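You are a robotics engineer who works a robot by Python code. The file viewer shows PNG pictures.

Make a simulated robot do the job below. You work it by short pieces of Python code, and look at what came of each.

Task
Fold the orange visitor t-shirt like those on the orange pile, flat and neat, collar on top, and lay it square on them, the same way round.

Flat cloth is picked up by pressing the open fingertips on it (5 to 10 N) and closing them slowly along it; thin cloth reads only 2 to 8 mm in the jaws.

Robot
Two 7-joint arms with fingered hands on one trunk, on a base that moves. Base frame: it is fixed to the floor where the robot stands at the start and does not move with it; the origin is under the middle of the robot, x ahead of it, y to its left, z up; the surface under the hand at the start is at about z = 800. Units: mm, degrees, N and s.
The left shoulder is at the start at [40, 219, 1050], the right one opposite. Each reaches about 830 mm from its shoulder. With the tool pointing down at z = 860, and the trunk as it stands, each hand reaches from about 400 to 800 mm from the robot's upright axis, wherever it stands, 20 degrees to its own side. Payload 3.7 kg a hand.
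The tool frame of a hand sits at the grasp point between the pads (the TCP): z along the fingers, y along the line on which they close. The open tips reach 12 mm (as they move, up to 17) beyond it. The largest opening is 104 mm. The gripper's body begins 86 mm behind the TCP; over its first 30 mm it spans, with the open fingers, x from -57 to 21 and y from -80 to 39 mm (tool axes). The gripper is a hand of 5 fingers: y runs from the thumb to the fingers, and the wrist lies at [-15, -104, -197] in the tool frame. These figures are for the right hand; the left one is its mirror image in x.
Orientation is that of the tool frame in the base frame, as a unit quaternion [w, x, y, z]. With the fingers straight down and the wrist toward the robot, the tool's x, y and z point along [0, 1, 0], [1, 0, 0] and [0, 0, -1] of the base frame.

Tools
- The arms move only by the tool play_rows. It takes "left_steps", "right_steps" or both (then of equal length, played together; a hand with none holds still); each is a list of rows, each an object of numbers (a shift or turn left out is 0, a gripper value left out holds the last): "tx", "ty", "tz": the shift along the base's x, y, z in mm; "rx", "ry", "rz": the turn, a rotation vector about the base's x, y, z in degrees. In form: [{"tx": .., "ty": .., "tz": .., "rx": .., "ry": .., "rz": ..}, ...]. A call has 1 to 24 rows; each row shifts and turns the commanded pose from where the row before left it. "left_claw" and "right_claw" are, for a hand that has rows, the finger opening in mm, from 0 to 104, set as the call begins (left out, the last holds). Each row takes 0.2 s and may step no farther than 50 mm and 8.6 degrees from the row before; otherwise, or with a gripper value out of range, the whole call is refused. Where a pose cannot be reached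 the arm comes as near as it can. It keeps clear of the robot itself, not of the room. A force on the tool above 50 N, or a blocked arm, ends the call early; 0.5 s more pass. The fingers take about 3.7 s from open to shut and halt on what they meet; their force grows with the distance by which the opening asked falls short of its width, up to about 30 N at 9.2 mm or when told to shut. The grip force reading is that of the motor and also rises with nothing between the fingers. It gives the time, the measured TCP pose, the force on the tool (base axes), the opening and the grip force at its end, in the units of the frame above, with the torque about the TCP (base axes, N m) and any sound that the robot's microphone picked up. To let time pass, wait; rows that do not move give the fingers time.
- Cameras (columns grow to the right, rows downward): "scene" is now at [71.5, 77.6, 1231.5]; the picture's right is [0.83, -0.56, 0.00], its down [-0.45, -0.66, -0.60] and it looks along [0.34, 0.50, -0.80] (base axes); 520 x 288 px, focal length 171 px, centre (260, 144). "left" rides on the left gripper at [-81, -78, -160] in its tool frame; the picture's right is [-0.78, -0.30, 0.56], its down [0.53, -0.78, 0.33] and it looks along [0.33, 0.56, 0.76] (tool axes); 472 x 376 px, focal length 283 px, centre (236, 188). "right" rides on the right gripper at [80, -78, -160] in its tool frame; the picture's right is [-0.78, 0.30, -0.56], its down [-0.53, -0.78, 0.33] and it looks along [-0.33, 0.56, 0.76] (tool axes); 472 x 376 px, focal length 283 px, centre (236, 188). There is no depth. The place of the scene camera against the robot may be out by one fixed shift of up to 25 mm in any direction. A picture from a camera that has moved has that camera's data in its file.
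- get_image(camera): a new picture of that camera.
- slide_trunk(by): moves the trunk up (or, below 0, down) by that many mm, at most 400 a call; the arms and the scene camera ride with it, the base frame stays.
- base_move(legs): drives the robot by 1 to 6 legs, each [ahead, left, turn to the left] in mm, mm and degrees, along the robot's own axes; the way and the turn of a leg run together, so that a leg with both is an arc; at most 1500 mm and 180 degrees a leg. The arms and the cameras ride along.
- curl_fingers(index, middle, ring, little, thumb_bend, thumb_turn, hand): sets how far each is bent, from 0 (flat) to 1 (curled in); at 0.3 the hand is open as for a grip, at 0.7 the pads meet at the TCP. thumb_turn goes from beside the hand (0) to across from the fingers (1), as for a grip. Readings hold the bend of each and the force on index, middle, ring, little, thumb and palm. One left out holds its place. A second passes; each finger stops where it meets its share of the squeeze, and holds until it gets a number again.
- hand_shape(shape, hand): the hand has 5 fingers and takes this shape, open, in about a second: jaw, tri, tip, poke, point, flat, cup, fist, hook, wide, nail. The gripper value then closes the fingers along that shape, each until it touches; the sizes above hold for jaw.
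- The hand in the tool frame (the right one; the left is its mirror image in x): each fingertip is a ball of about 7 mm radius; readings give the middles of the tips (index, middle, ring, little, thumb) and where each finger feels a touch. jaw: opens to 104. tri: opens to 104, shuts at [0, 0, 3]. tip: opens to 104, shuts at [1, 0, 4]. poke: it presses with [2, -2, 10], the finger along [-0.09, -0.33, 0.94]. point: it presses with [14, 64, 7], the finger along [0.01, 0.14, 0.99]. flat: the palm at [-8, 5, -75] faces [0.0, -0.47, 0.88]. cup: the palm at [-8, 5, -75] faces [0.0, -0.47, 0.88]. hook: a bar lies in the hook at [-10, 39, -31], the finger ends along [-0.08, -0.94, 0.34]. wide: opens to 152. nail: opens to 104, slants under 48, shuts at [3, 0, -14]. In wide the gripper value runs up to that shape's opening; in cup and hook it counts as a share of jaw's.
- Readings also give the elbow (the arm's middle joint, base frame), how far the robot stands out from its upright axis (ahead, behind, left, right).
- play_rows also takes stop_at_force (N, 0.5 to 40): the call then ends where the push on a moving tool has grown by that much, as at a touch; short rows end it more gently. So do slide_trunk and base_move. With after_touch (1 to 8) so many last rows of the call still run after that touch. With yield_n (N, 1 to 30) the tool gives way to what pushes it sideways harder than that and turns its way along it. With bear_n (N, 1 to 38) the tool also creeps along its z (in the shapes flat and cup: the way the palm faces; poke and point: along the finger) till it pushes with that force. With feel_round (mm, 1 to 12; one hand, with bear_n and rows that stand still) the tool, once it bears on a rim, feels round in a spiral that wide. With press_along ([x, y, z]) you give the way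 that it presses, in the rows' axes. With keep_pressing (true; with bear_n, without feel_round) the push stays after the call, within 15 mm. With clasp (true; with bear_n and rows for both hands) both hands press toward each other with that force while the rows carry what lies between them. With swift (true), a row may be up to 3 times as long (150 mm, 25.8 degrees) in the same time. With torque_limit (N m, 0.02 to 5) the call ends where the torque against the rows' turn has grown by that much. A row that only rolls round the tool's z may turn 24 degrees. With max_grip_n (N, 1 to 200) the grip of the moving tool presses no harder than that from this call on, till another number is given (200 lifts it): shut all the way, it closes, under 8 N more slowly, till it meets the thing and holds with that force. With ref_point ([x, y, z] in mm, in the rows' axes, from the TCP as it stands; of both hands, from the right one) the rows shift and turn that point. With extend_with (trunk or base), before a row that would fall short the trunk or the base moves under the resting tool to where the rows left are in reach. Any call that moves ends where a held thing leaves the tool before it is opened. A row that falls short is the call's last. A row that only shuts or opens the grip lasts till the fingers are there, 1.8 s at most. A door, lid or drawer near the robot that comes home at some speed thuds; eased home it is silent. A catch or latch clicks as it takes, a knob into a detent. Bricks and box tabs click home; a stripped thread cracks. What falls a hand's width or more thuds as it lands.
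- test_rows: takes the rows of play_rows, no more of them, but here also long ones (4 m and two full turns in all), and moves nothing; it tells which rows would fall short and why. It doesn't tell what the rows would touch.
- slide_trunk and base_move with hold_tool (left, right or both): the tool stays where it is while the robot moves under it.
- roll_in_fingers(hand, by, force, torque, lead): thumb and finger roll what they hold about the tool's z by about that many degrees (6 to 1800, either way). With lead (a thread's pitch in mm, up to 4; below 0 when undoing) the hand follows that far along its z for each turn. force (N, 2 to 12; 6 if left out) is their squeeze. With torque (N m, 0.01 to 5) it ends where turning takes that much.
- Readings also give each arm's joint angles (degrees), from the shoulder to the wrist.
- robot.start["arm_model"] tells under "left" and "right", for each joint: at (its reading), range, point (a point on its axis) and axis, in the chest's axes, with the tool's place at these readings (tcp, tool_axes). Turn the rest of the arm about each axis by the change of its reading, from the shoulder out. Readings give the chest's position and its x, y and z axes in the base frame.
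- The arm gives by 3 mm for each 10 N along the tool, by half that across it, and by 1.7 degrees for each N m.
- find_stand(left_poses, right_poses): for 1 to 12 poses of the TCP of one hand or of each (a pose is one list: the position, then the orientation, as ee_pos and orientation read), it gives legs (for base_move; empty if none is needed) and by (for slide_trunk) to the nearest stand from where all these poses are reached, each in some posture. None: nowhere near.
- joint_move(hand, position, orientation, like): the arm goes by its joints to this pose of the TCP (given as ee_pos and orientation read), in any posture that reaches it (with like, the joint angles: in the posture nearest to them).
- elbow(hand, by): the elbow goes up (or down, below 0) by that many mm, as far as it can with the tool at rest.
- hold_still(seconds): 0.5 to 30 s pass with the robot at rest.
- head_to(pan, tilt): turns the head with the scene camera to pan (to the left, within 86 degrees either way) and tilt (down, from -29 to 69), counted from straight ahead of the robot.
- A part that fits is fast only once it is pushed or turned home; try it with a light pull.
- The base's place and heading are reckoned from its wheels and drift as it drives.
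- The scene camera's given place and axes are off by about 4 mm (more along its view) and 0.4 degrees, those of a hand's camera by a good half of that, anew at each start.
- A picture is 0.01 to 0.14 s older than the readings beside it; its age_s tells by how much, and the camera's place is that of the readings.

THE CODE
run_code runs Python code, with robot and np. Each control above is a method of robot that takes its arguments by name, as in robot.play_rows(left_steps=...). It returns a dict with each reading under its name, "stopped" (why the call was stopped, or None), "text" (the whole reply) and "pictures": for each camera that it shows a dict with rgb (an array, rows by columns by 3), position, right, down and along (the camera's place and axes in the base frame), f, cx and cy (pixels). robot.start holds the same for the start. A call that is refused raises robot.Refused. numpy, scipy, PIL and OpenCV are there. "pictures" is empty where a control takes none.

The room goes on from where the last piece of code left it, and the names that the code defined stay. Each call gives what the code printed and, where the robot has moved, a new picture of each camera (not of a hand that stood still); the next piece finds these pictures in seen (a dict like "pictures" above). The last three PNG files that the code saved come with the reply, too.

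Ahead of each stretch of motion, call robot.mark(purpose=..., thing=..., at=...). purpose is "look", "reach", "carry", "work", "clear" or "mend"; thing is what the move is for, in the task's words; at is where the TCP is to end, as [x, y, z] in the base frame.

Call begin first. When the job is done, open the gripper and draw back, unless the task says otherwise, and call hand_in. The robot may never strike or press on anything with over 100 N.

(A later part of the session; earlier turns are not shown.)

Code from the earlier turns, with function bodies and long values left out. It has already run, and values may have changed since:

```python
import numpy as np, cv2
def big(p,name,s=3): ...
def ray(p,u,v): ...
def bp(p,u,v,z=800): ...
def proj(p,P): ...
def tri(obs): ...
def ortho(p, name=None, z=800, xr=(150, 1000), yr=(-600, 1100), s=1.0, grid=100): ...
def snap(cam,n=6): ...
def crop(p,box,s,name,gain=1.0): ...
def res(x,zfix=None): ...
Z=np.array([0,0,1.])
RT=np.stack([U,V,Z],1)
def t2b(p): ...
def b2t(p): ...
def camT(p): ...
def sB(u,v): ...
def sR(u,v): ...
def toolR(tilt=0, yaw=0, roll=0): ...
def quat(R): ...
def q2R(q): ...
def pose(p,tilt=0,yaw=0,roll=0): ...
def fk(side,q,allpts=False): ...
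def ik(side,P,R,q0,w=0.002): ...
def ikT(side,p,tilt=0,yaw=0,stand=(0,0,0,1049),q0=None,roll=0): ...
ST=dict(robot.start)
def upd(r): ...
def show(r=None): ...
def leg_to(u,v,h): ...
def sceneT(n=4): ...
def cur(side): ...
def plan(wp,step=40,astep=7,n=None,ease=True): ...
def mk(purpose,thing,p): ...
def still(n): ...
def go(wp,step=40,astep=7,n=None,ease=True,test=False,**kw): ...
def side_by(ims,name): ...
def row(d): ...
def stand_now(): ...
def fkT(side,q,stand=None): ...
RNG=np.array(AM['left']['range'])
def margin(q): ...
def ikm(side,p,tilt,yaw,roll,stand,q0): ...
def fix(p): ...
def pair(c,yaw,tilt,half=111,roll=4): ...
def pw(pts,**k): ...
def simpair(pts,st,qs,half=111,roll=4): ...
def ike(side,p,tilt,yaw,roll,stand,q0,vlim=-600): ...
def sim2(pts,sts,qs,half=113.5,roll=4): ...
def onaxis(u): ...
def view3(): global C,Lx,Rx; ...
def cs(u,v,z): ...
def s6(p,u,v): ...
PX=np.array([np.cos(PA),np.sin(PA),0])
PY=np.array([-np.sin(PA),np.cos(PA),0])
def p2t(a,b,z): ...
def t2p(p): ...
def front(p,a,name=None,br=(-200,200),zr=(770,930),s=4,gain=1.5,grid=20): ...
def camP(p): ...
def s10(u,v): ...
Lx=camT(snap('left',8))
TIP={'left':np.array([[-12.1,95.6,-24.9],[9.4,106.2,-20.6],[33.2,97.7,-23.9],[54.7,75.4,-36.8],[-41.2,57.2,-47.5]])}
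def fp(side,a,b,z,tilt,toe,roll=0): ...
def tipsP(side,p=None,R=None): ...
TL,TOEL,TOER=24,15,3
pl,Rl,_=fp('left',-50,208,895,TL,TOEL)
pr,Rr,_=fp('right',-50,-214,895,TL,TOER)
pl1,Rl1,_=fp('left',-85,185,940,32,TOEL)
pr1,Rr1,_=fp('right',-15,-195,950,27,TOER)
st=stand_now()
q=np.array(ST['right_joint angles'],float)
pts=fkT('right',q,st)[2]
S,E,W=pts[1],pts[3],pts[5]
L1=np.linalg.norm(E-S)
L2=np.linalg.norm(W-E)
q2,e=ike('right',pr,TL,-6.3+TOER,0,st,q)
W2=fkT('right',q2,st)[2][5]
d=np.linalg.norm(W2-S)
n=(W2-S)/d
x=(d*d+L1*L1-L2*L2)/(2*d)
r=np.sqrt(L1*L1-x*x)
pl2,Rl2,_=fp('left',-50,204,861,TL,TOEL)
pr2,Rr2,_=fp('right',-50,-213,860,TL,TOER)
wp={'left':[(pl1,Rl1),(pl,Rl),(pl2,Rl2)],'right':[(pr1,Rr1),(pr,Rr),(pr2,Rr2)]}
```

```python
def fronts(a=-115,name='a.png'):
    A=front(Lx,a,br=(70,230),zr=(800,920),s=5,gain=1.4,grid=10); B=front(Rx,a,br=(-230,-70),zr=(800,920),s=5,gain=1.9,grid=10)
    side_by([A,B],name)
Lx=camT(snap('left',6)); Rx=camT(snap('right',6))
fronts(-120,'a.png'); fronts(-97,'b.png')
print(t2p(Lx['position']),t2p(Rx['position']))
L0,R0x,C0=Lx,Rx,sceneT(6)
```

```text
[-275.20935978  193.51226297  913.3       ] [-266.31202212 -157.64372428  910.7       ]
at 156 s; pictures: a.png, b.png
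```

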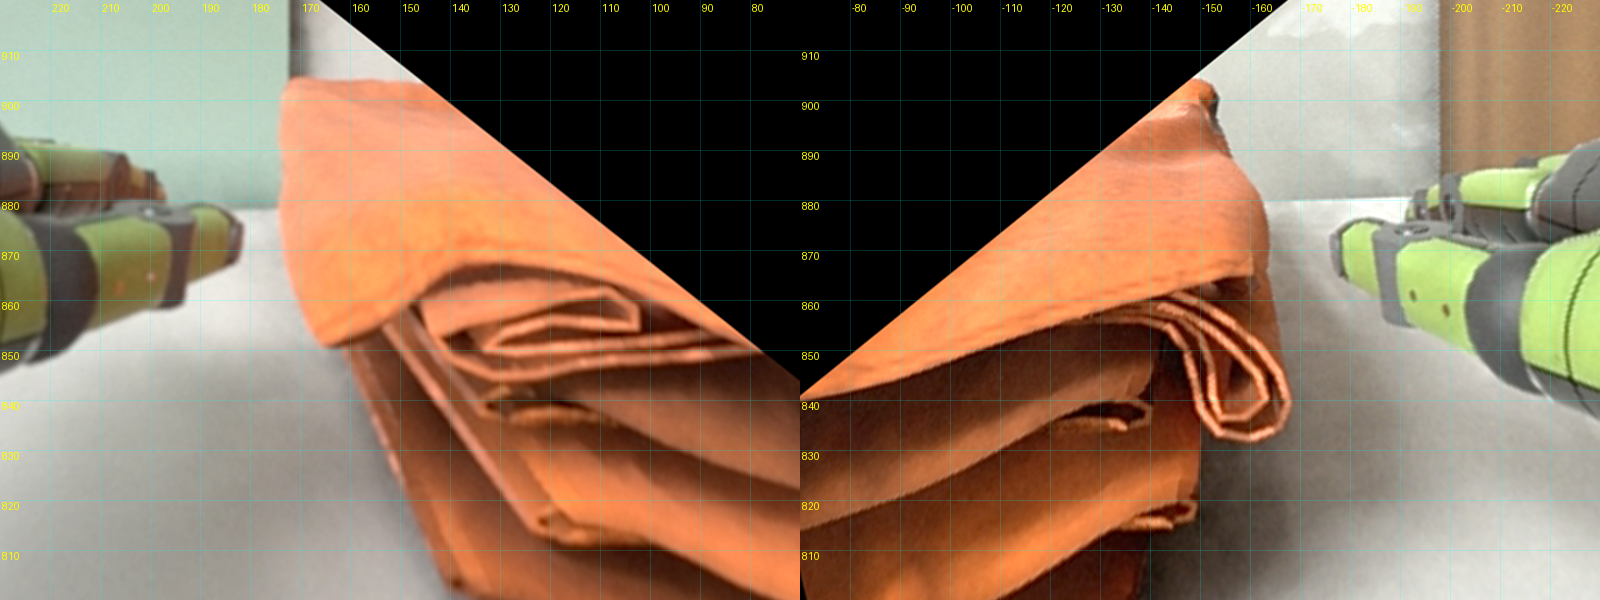

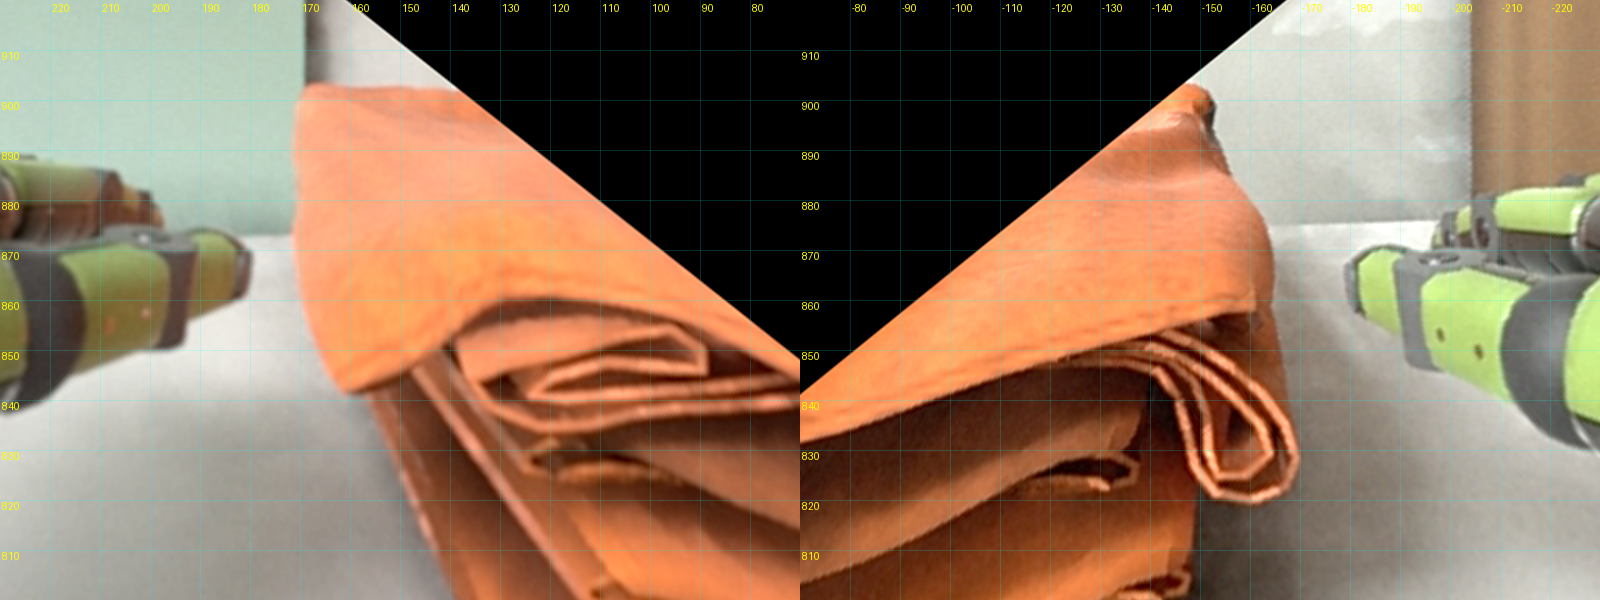

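```python
def sweep(dl,dr,n,**kw):
    wp={}
    for s,d in (('left',dl),('right',dr)):
        if d is None: continue
        p,R=cur(s); wp[s]=[(p+PX*d[0]+PY*d[1]+Z*d[2],R)]
    return go(wp,n=n,**kw)
def look(a=-115):
    view3(); fronts(a,'c.png'); print(tipsP('left')[[0,4]].round().tolist(),tipsP('right')[[0,4]].round().tolist())
mk('mend','side folds of the orange visitor t-shirt',cur('right')[0]+PY*34-Z*4)
sweep((0,-34,-6),(0,34,-4),6,stop_at_force=8)
look()
```

```text
stopped: None | t 158.2
left T [ 657.5 -166.9  793.5] z [ 0.39 -0.15 -0.91] y [ 0.85 -0.33  0.41] F [-0.1  0.4  0.6] w 0.0 gf 0.1 ff [0.0, 0.1, 0.0, 0.0, 0.1, 0.1] q [ 70.  30. -96.  77.   7. -37.  85.] elb [ 346.  143. 1034.]
right T [ 610.3 -562.1  794.3] z [ 0.41 -0.02 -0.91] y [ 0.91 -0.05  0.41] F [ 0.4 -0.3  0.6] w 0.0 gf 0.1 ff [0.0, 0.0, 0.1, 0.0, 0.0, 0.0] q [  54.   43.  -66.   70. -152.   24. -135.] elb [ 149. -616.  997.]
base [ -17.1 -156. ] -9.8 chest z 1134.2 out [790.0, 360.0, 430.0, 490.0]
[[-51.0, 170.0, 856.0], [-102.0, 154.0, 860.0]] [[-50.0, -180.0, 855.0], [-95.0, -154.0, 861.0]]
at 158 s; pictures: scene, right, left, a.png, b.png, c.png
```

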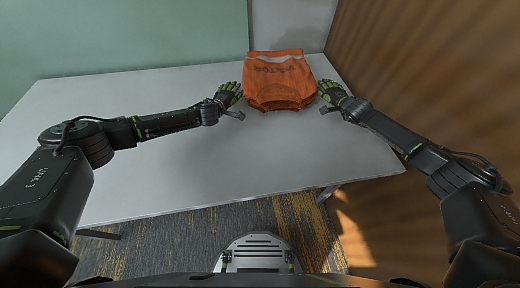

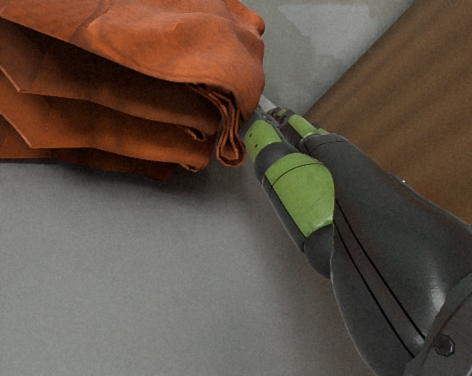

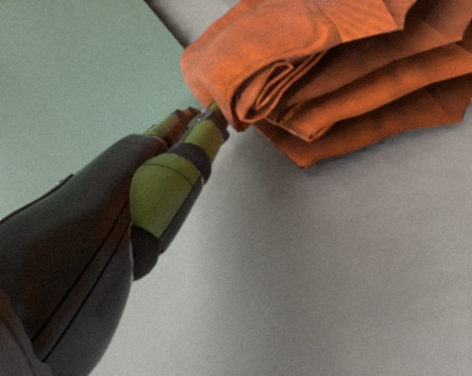

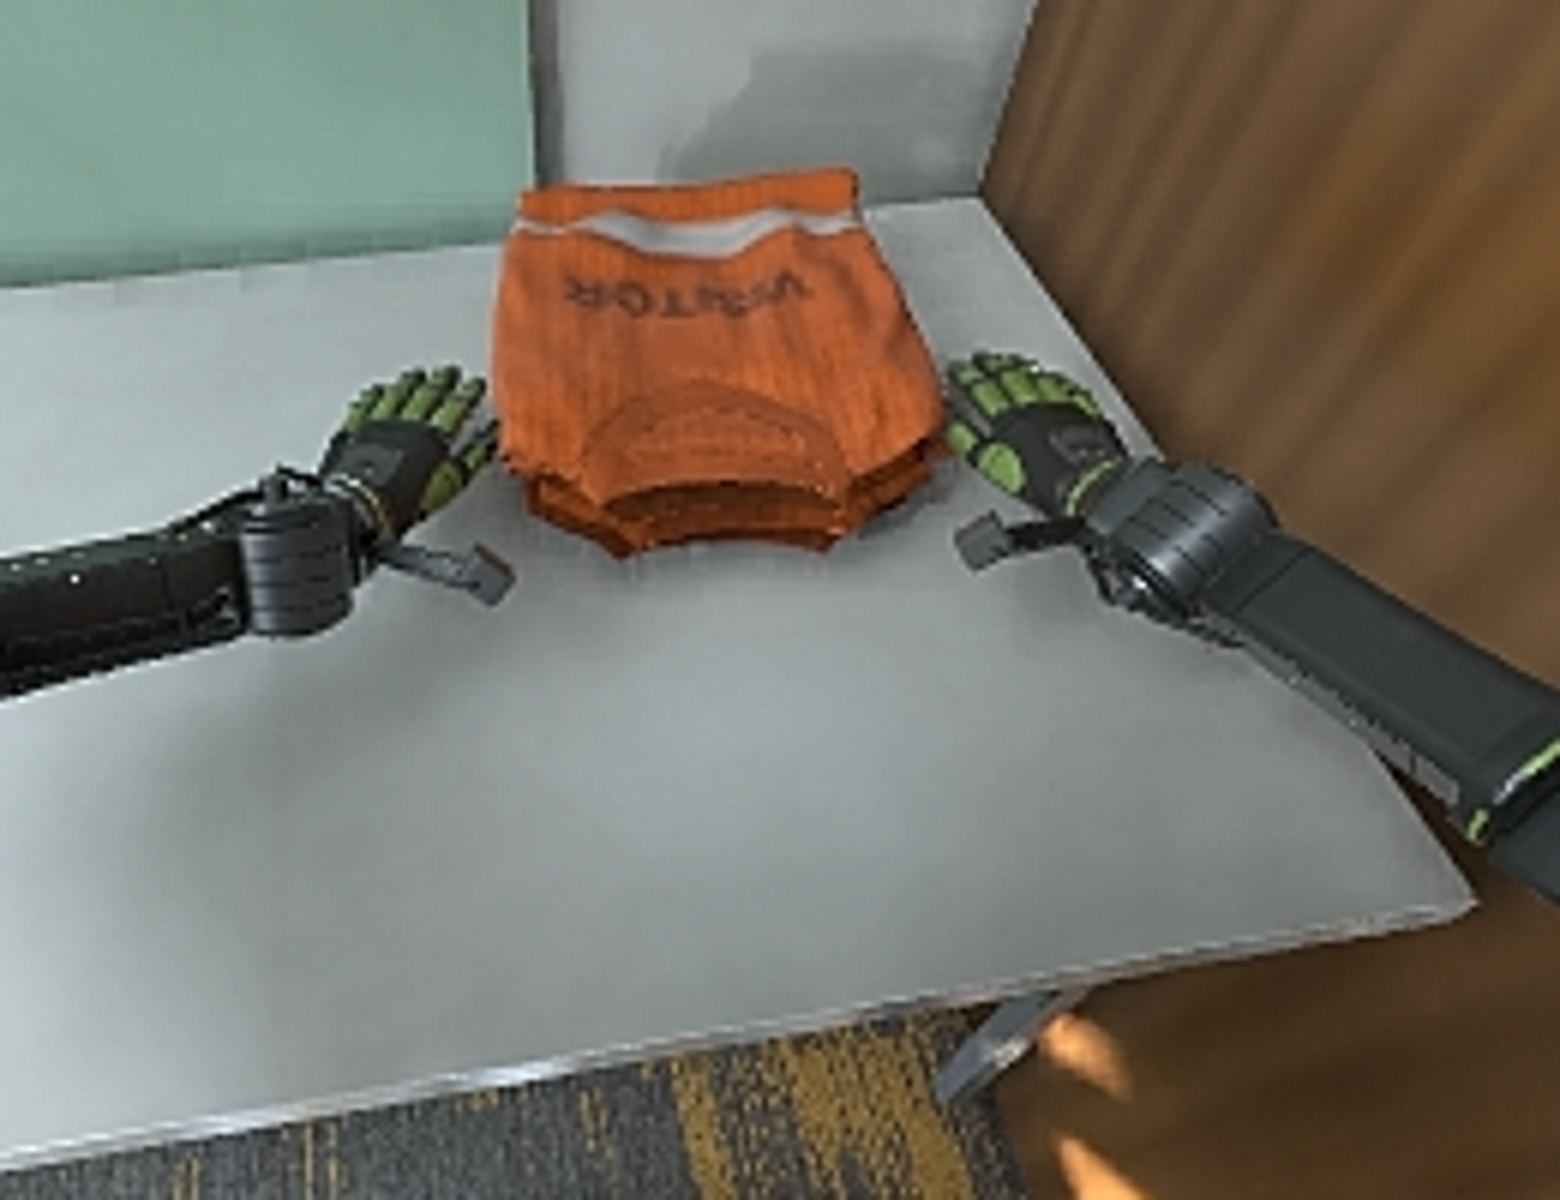

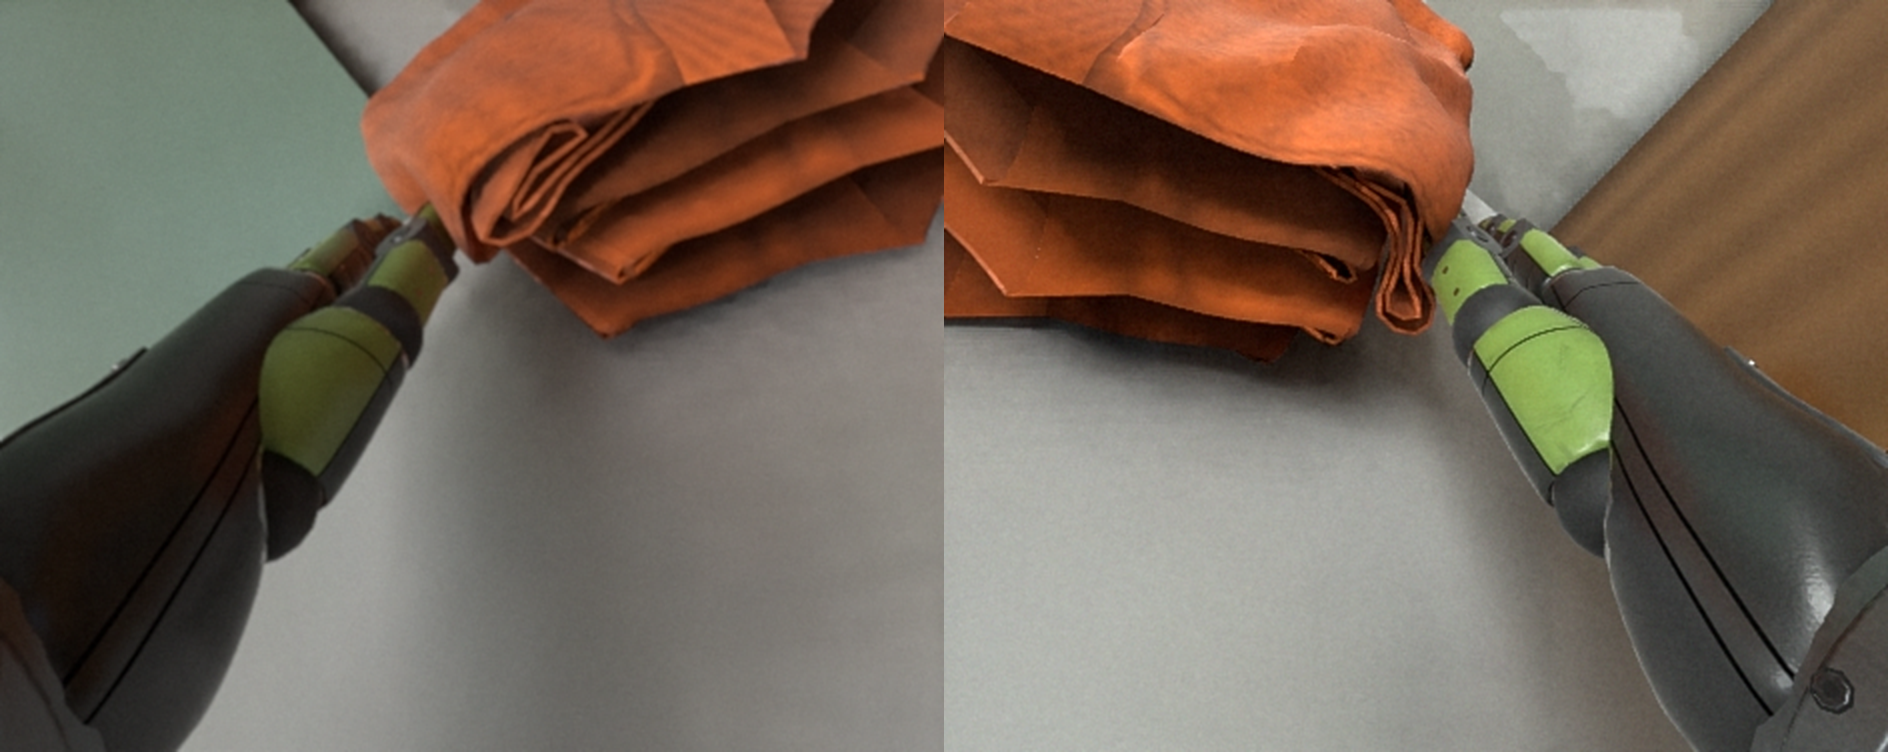

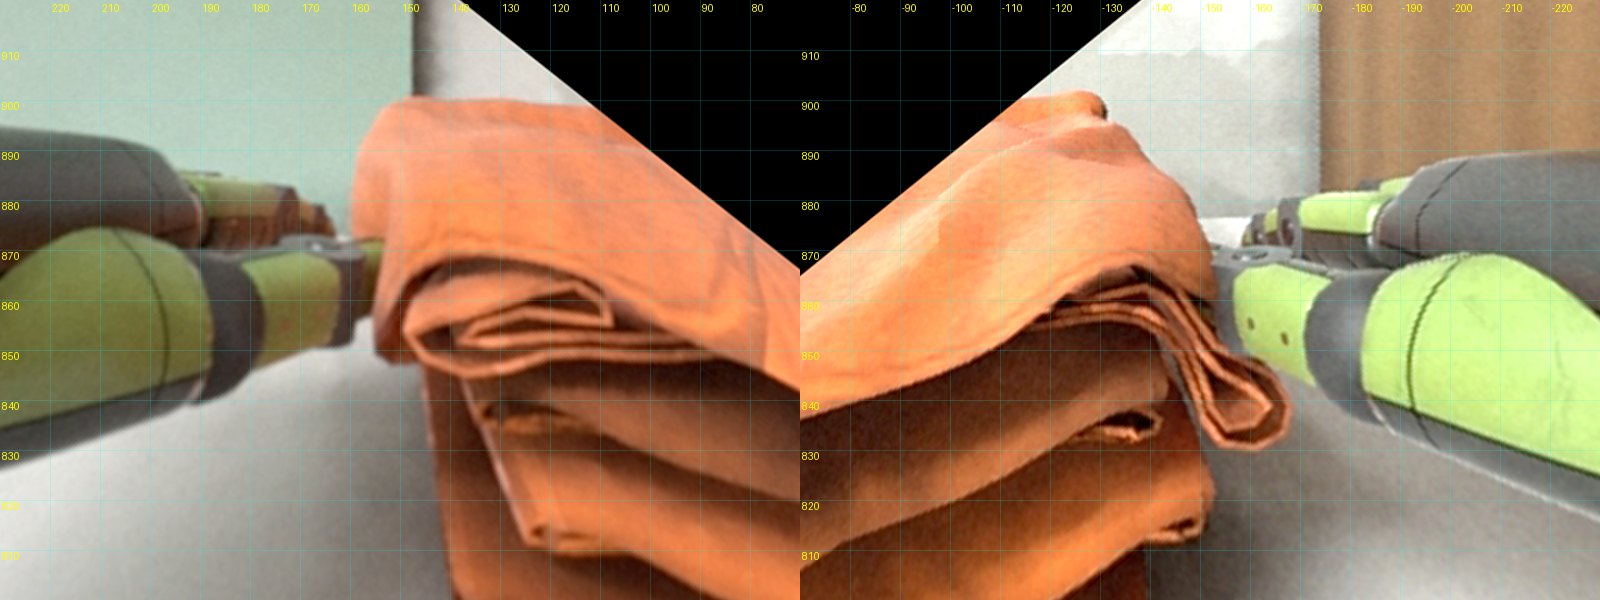

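```python
mk('mend','side folds of the orange visitor t-shirt',cur('right')[0]+PY*20+Z*4)
sweep((0,-18,4),(0,20,3),4,stop_at_force=8)
look()
```

```text
stopped: None | t 159.7
left T [ 656.2 -184.3  797.8] z [ 0.39 -0.15 -0.91] y [ 0.85 -0.33  0.41] F [0.3 1.2 1.4] w 0.0 gf 0.0 ff [0.0, 0.0, 0.1, 0.0, 0.0, 0.0] q [ 71.  27. -98.  77.   8. -38.  86.] elb [ 351.  130. 1037.]
right T [ 612.6 -544.   800.3] z [ 0.41 -0.01 -0.91] y [ 0.91 -0.06  0.41] F [ 1.2 -2.4  3.9] w 0.0 gf 0.2 ff [0.1, 0.1, 0.1, 0.0, 0.0, 0.1] q [  53.   42.  -64.   72. -156.   27. -133.] elb [ 152. -611.  992.]
base [ -17.2 -156.1] -9.8 chest z 1133.8 out [790.0, 360.0, 420.0, 490.0]
[[-51.0, 153.0, 860.0], [-101.0, 136.0, 865.0]] [[-49.0, -163.0, 862.0], [-95.0, -137.0, 868.0]]
at 160 s; pictures: scene, right, left, a.png, b.png, c.png
```

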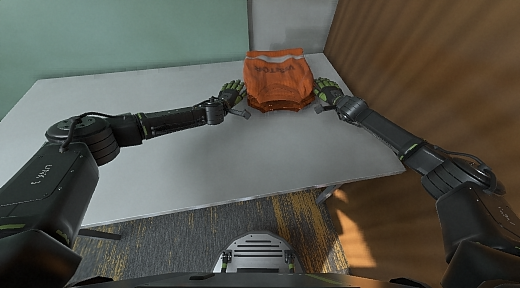

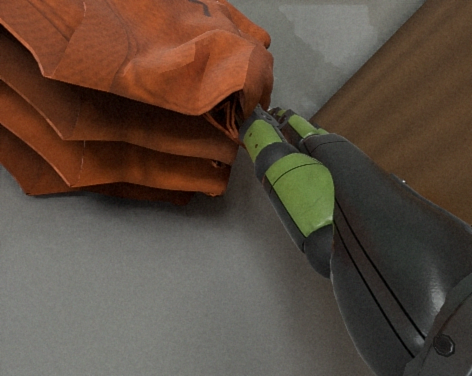

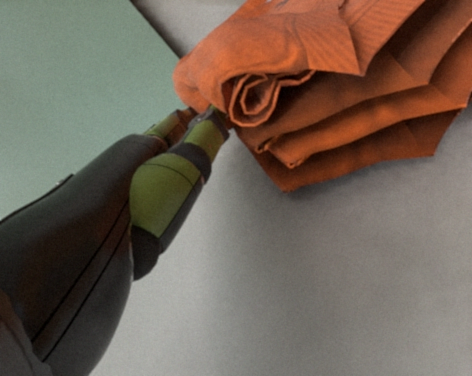

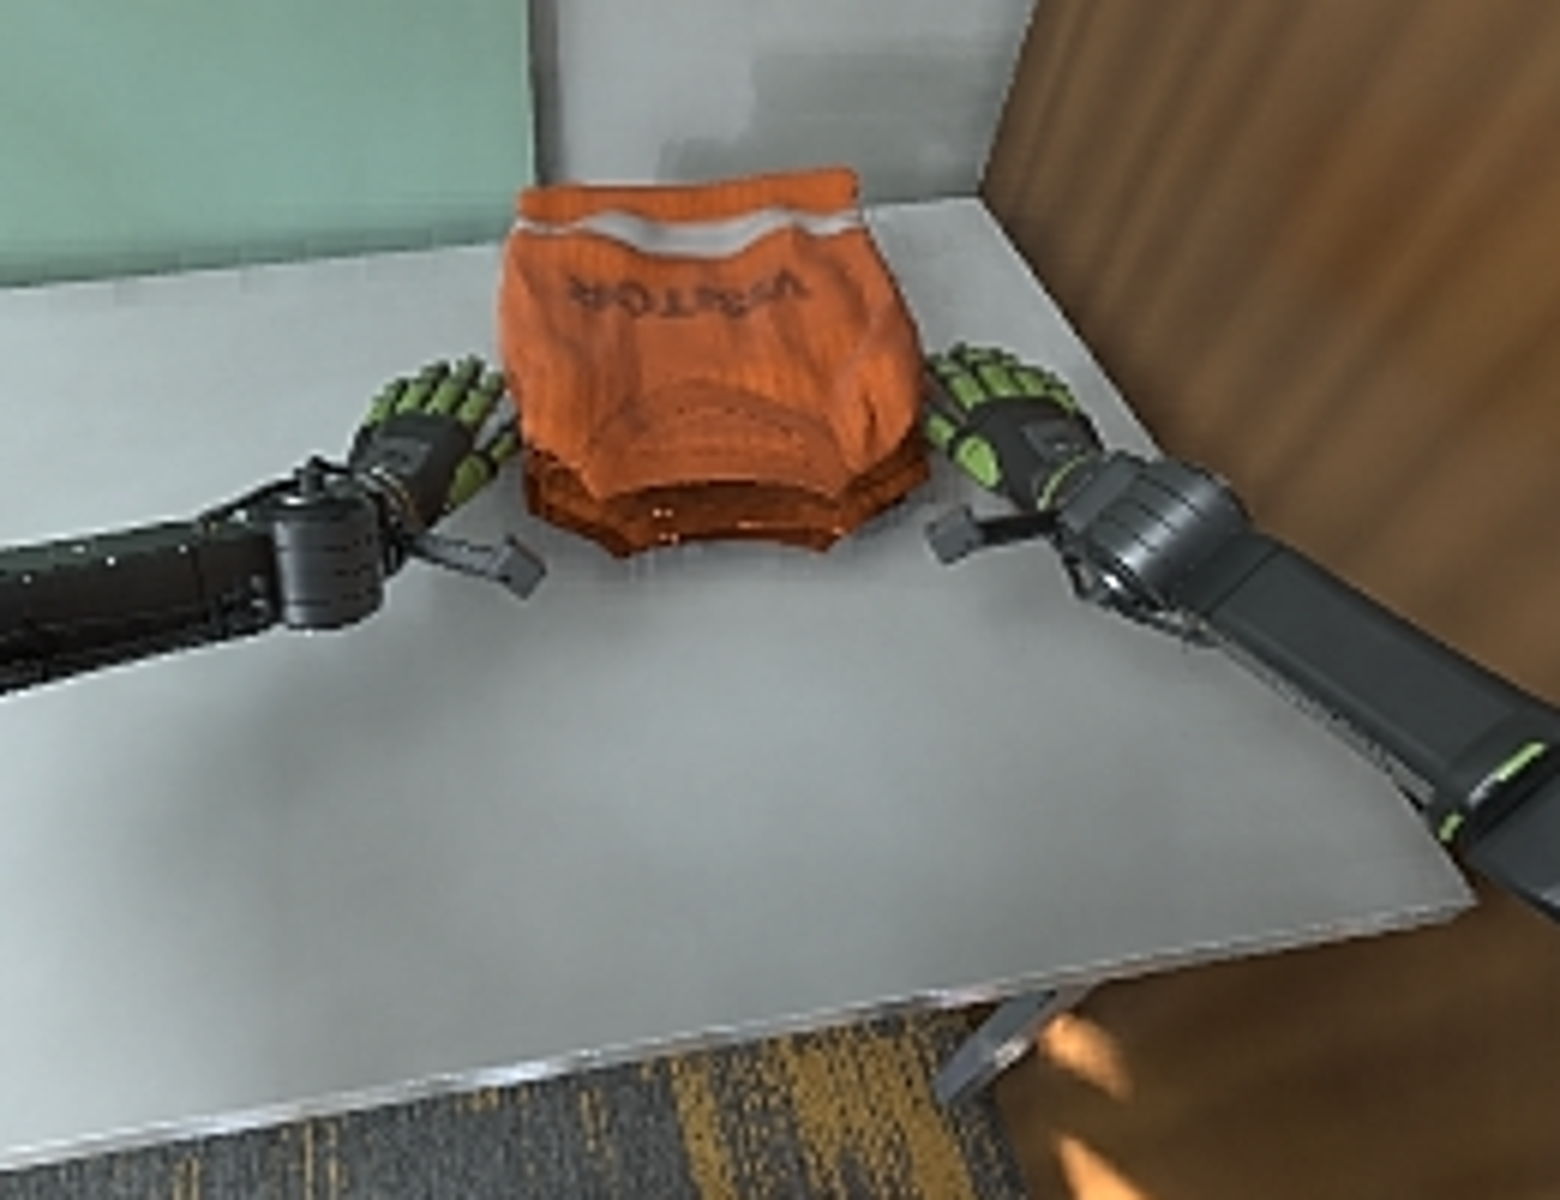

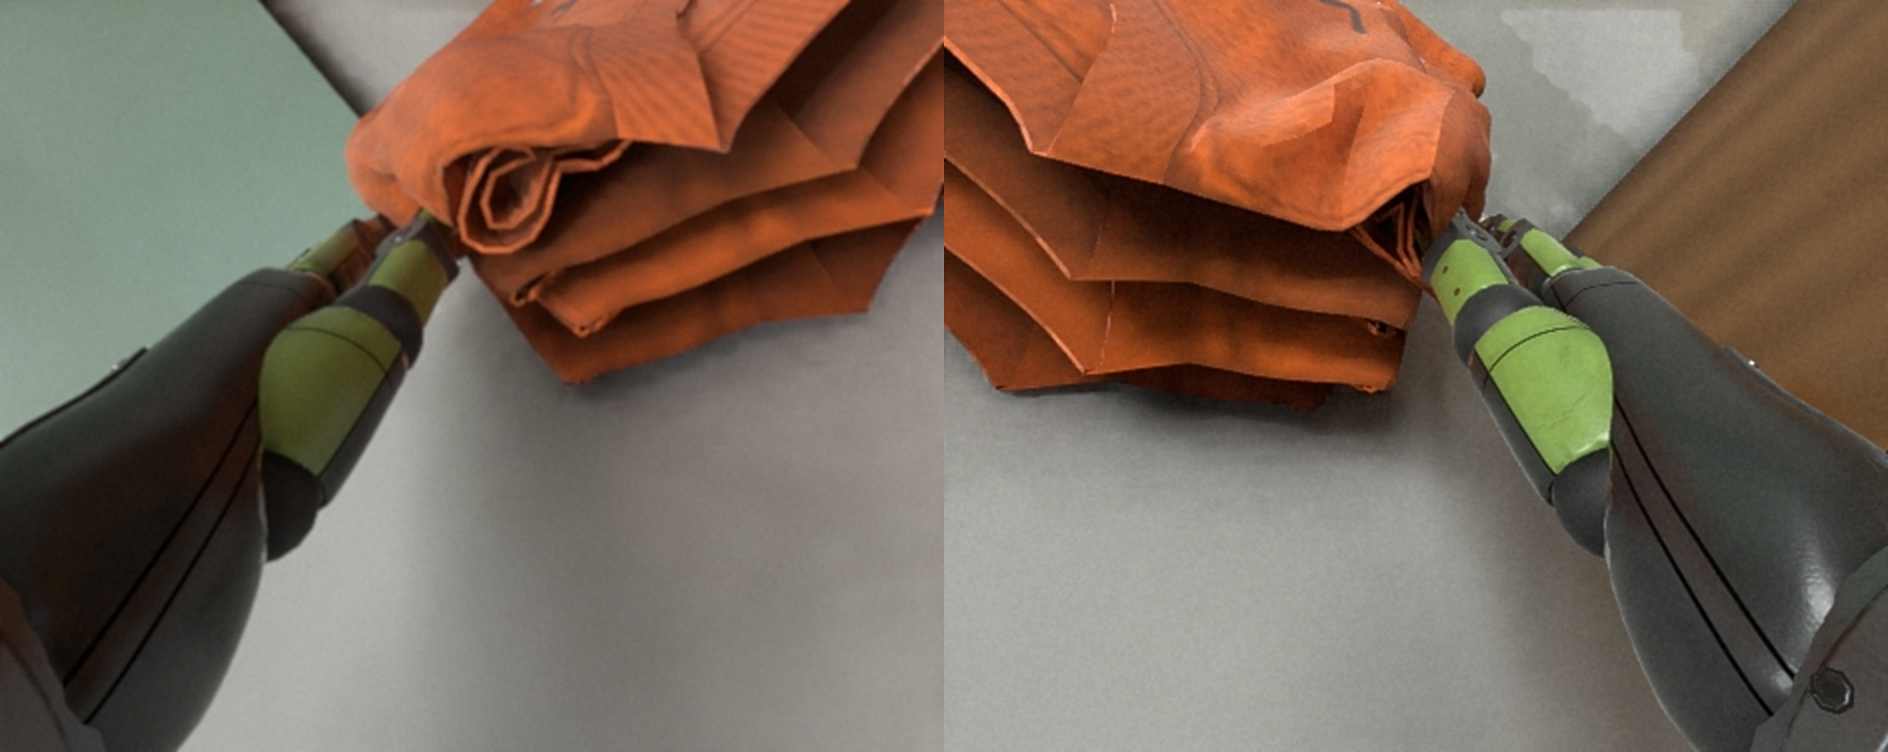

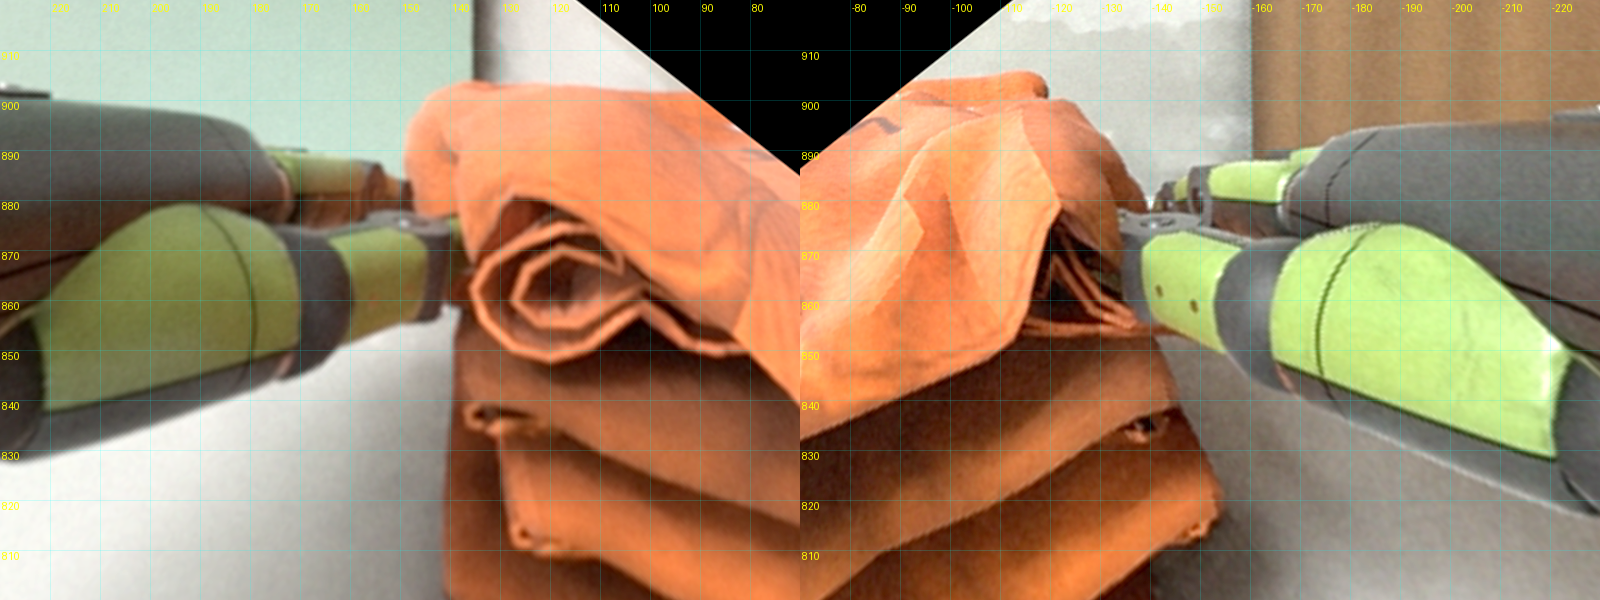

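```python
C=sceneT(8)
def top(C,name=None,z=875):
    I=ortho(camP(C),None,z=z,xr=(-220,230),yr=(-210,210),s=2,grid=50); 
    if name: I.save(name)
    return I
side_by([top(C0),top(C)],'a.png')
```

```text
at 160 s; pictures: a.png
```

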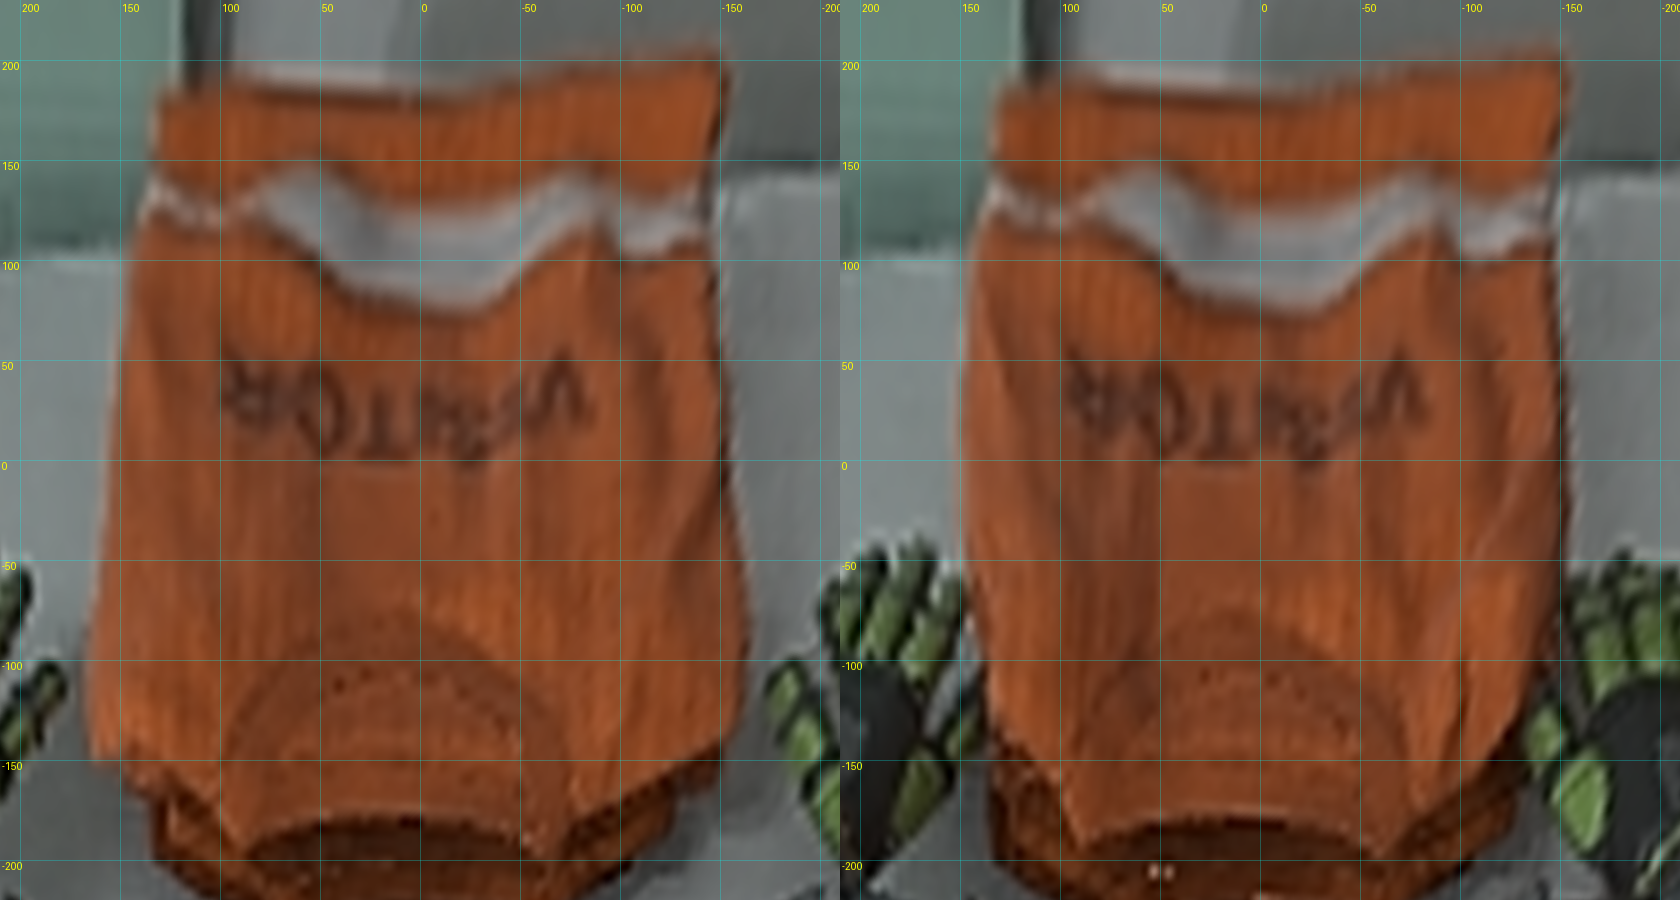

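```python
pl,Rl=cur('left'); pr,Rr=cur('right')
wp={'left':[(pl+PY*3+Z*2,Rl),(pl+PY*42+Z*2,Rl)],'right':[(pr-PY*2+Z*8,Rr),(pr-PY*44+Z*9,Rr)]}
mk('mend','side folds of the orange visitor t-shirt',wp['right'][-1][0])
go(wp,step=9)
look()
side_by([top(C0),top(C)],'a.png')
```

```text
stopped: None | t 162.3
left T [ 660.9 -143.2  799. ] z [ 0.39 -0.15 -0.91] y [ 0.85 -0.33  0.41] F [0.1 0.3 0.3] w 0.0 gf 0.1 ff [0.0, 0.1, 0.0, 0.1, 0.1, 0.0] q [ 71.  33. -97.  79.   8. -35.  84.] elb [ 342.  161. 1041.]
right T [ 608.  -585.9  806.7] z [ 0.41 -0.02 -0.91] y [ 0.91 -0.05  0.41] F [0.4 0.7 0.4] w 0.0 gf 0.0 ff [0.0, 0.1, 0.0, 0.0, 0.1, 0.1] q [  57.   46.  -69.   69. -146.   22. -139.] elb [ 146. -626. 1011.]
base [ -17.1 -156. ] -9.8 chest z 1133.8 out [790.0, 360.0, 450.0, 500.0]
[[-51.0, 194.0, 861.0], [-101.0, 178.0, 866.0]] [[-49.0, -204.0, 867.0], [-95.0, -178.0, 874.0]]
at 162 s; pictures: scene, right, left, b.png, c.png, a.png
```

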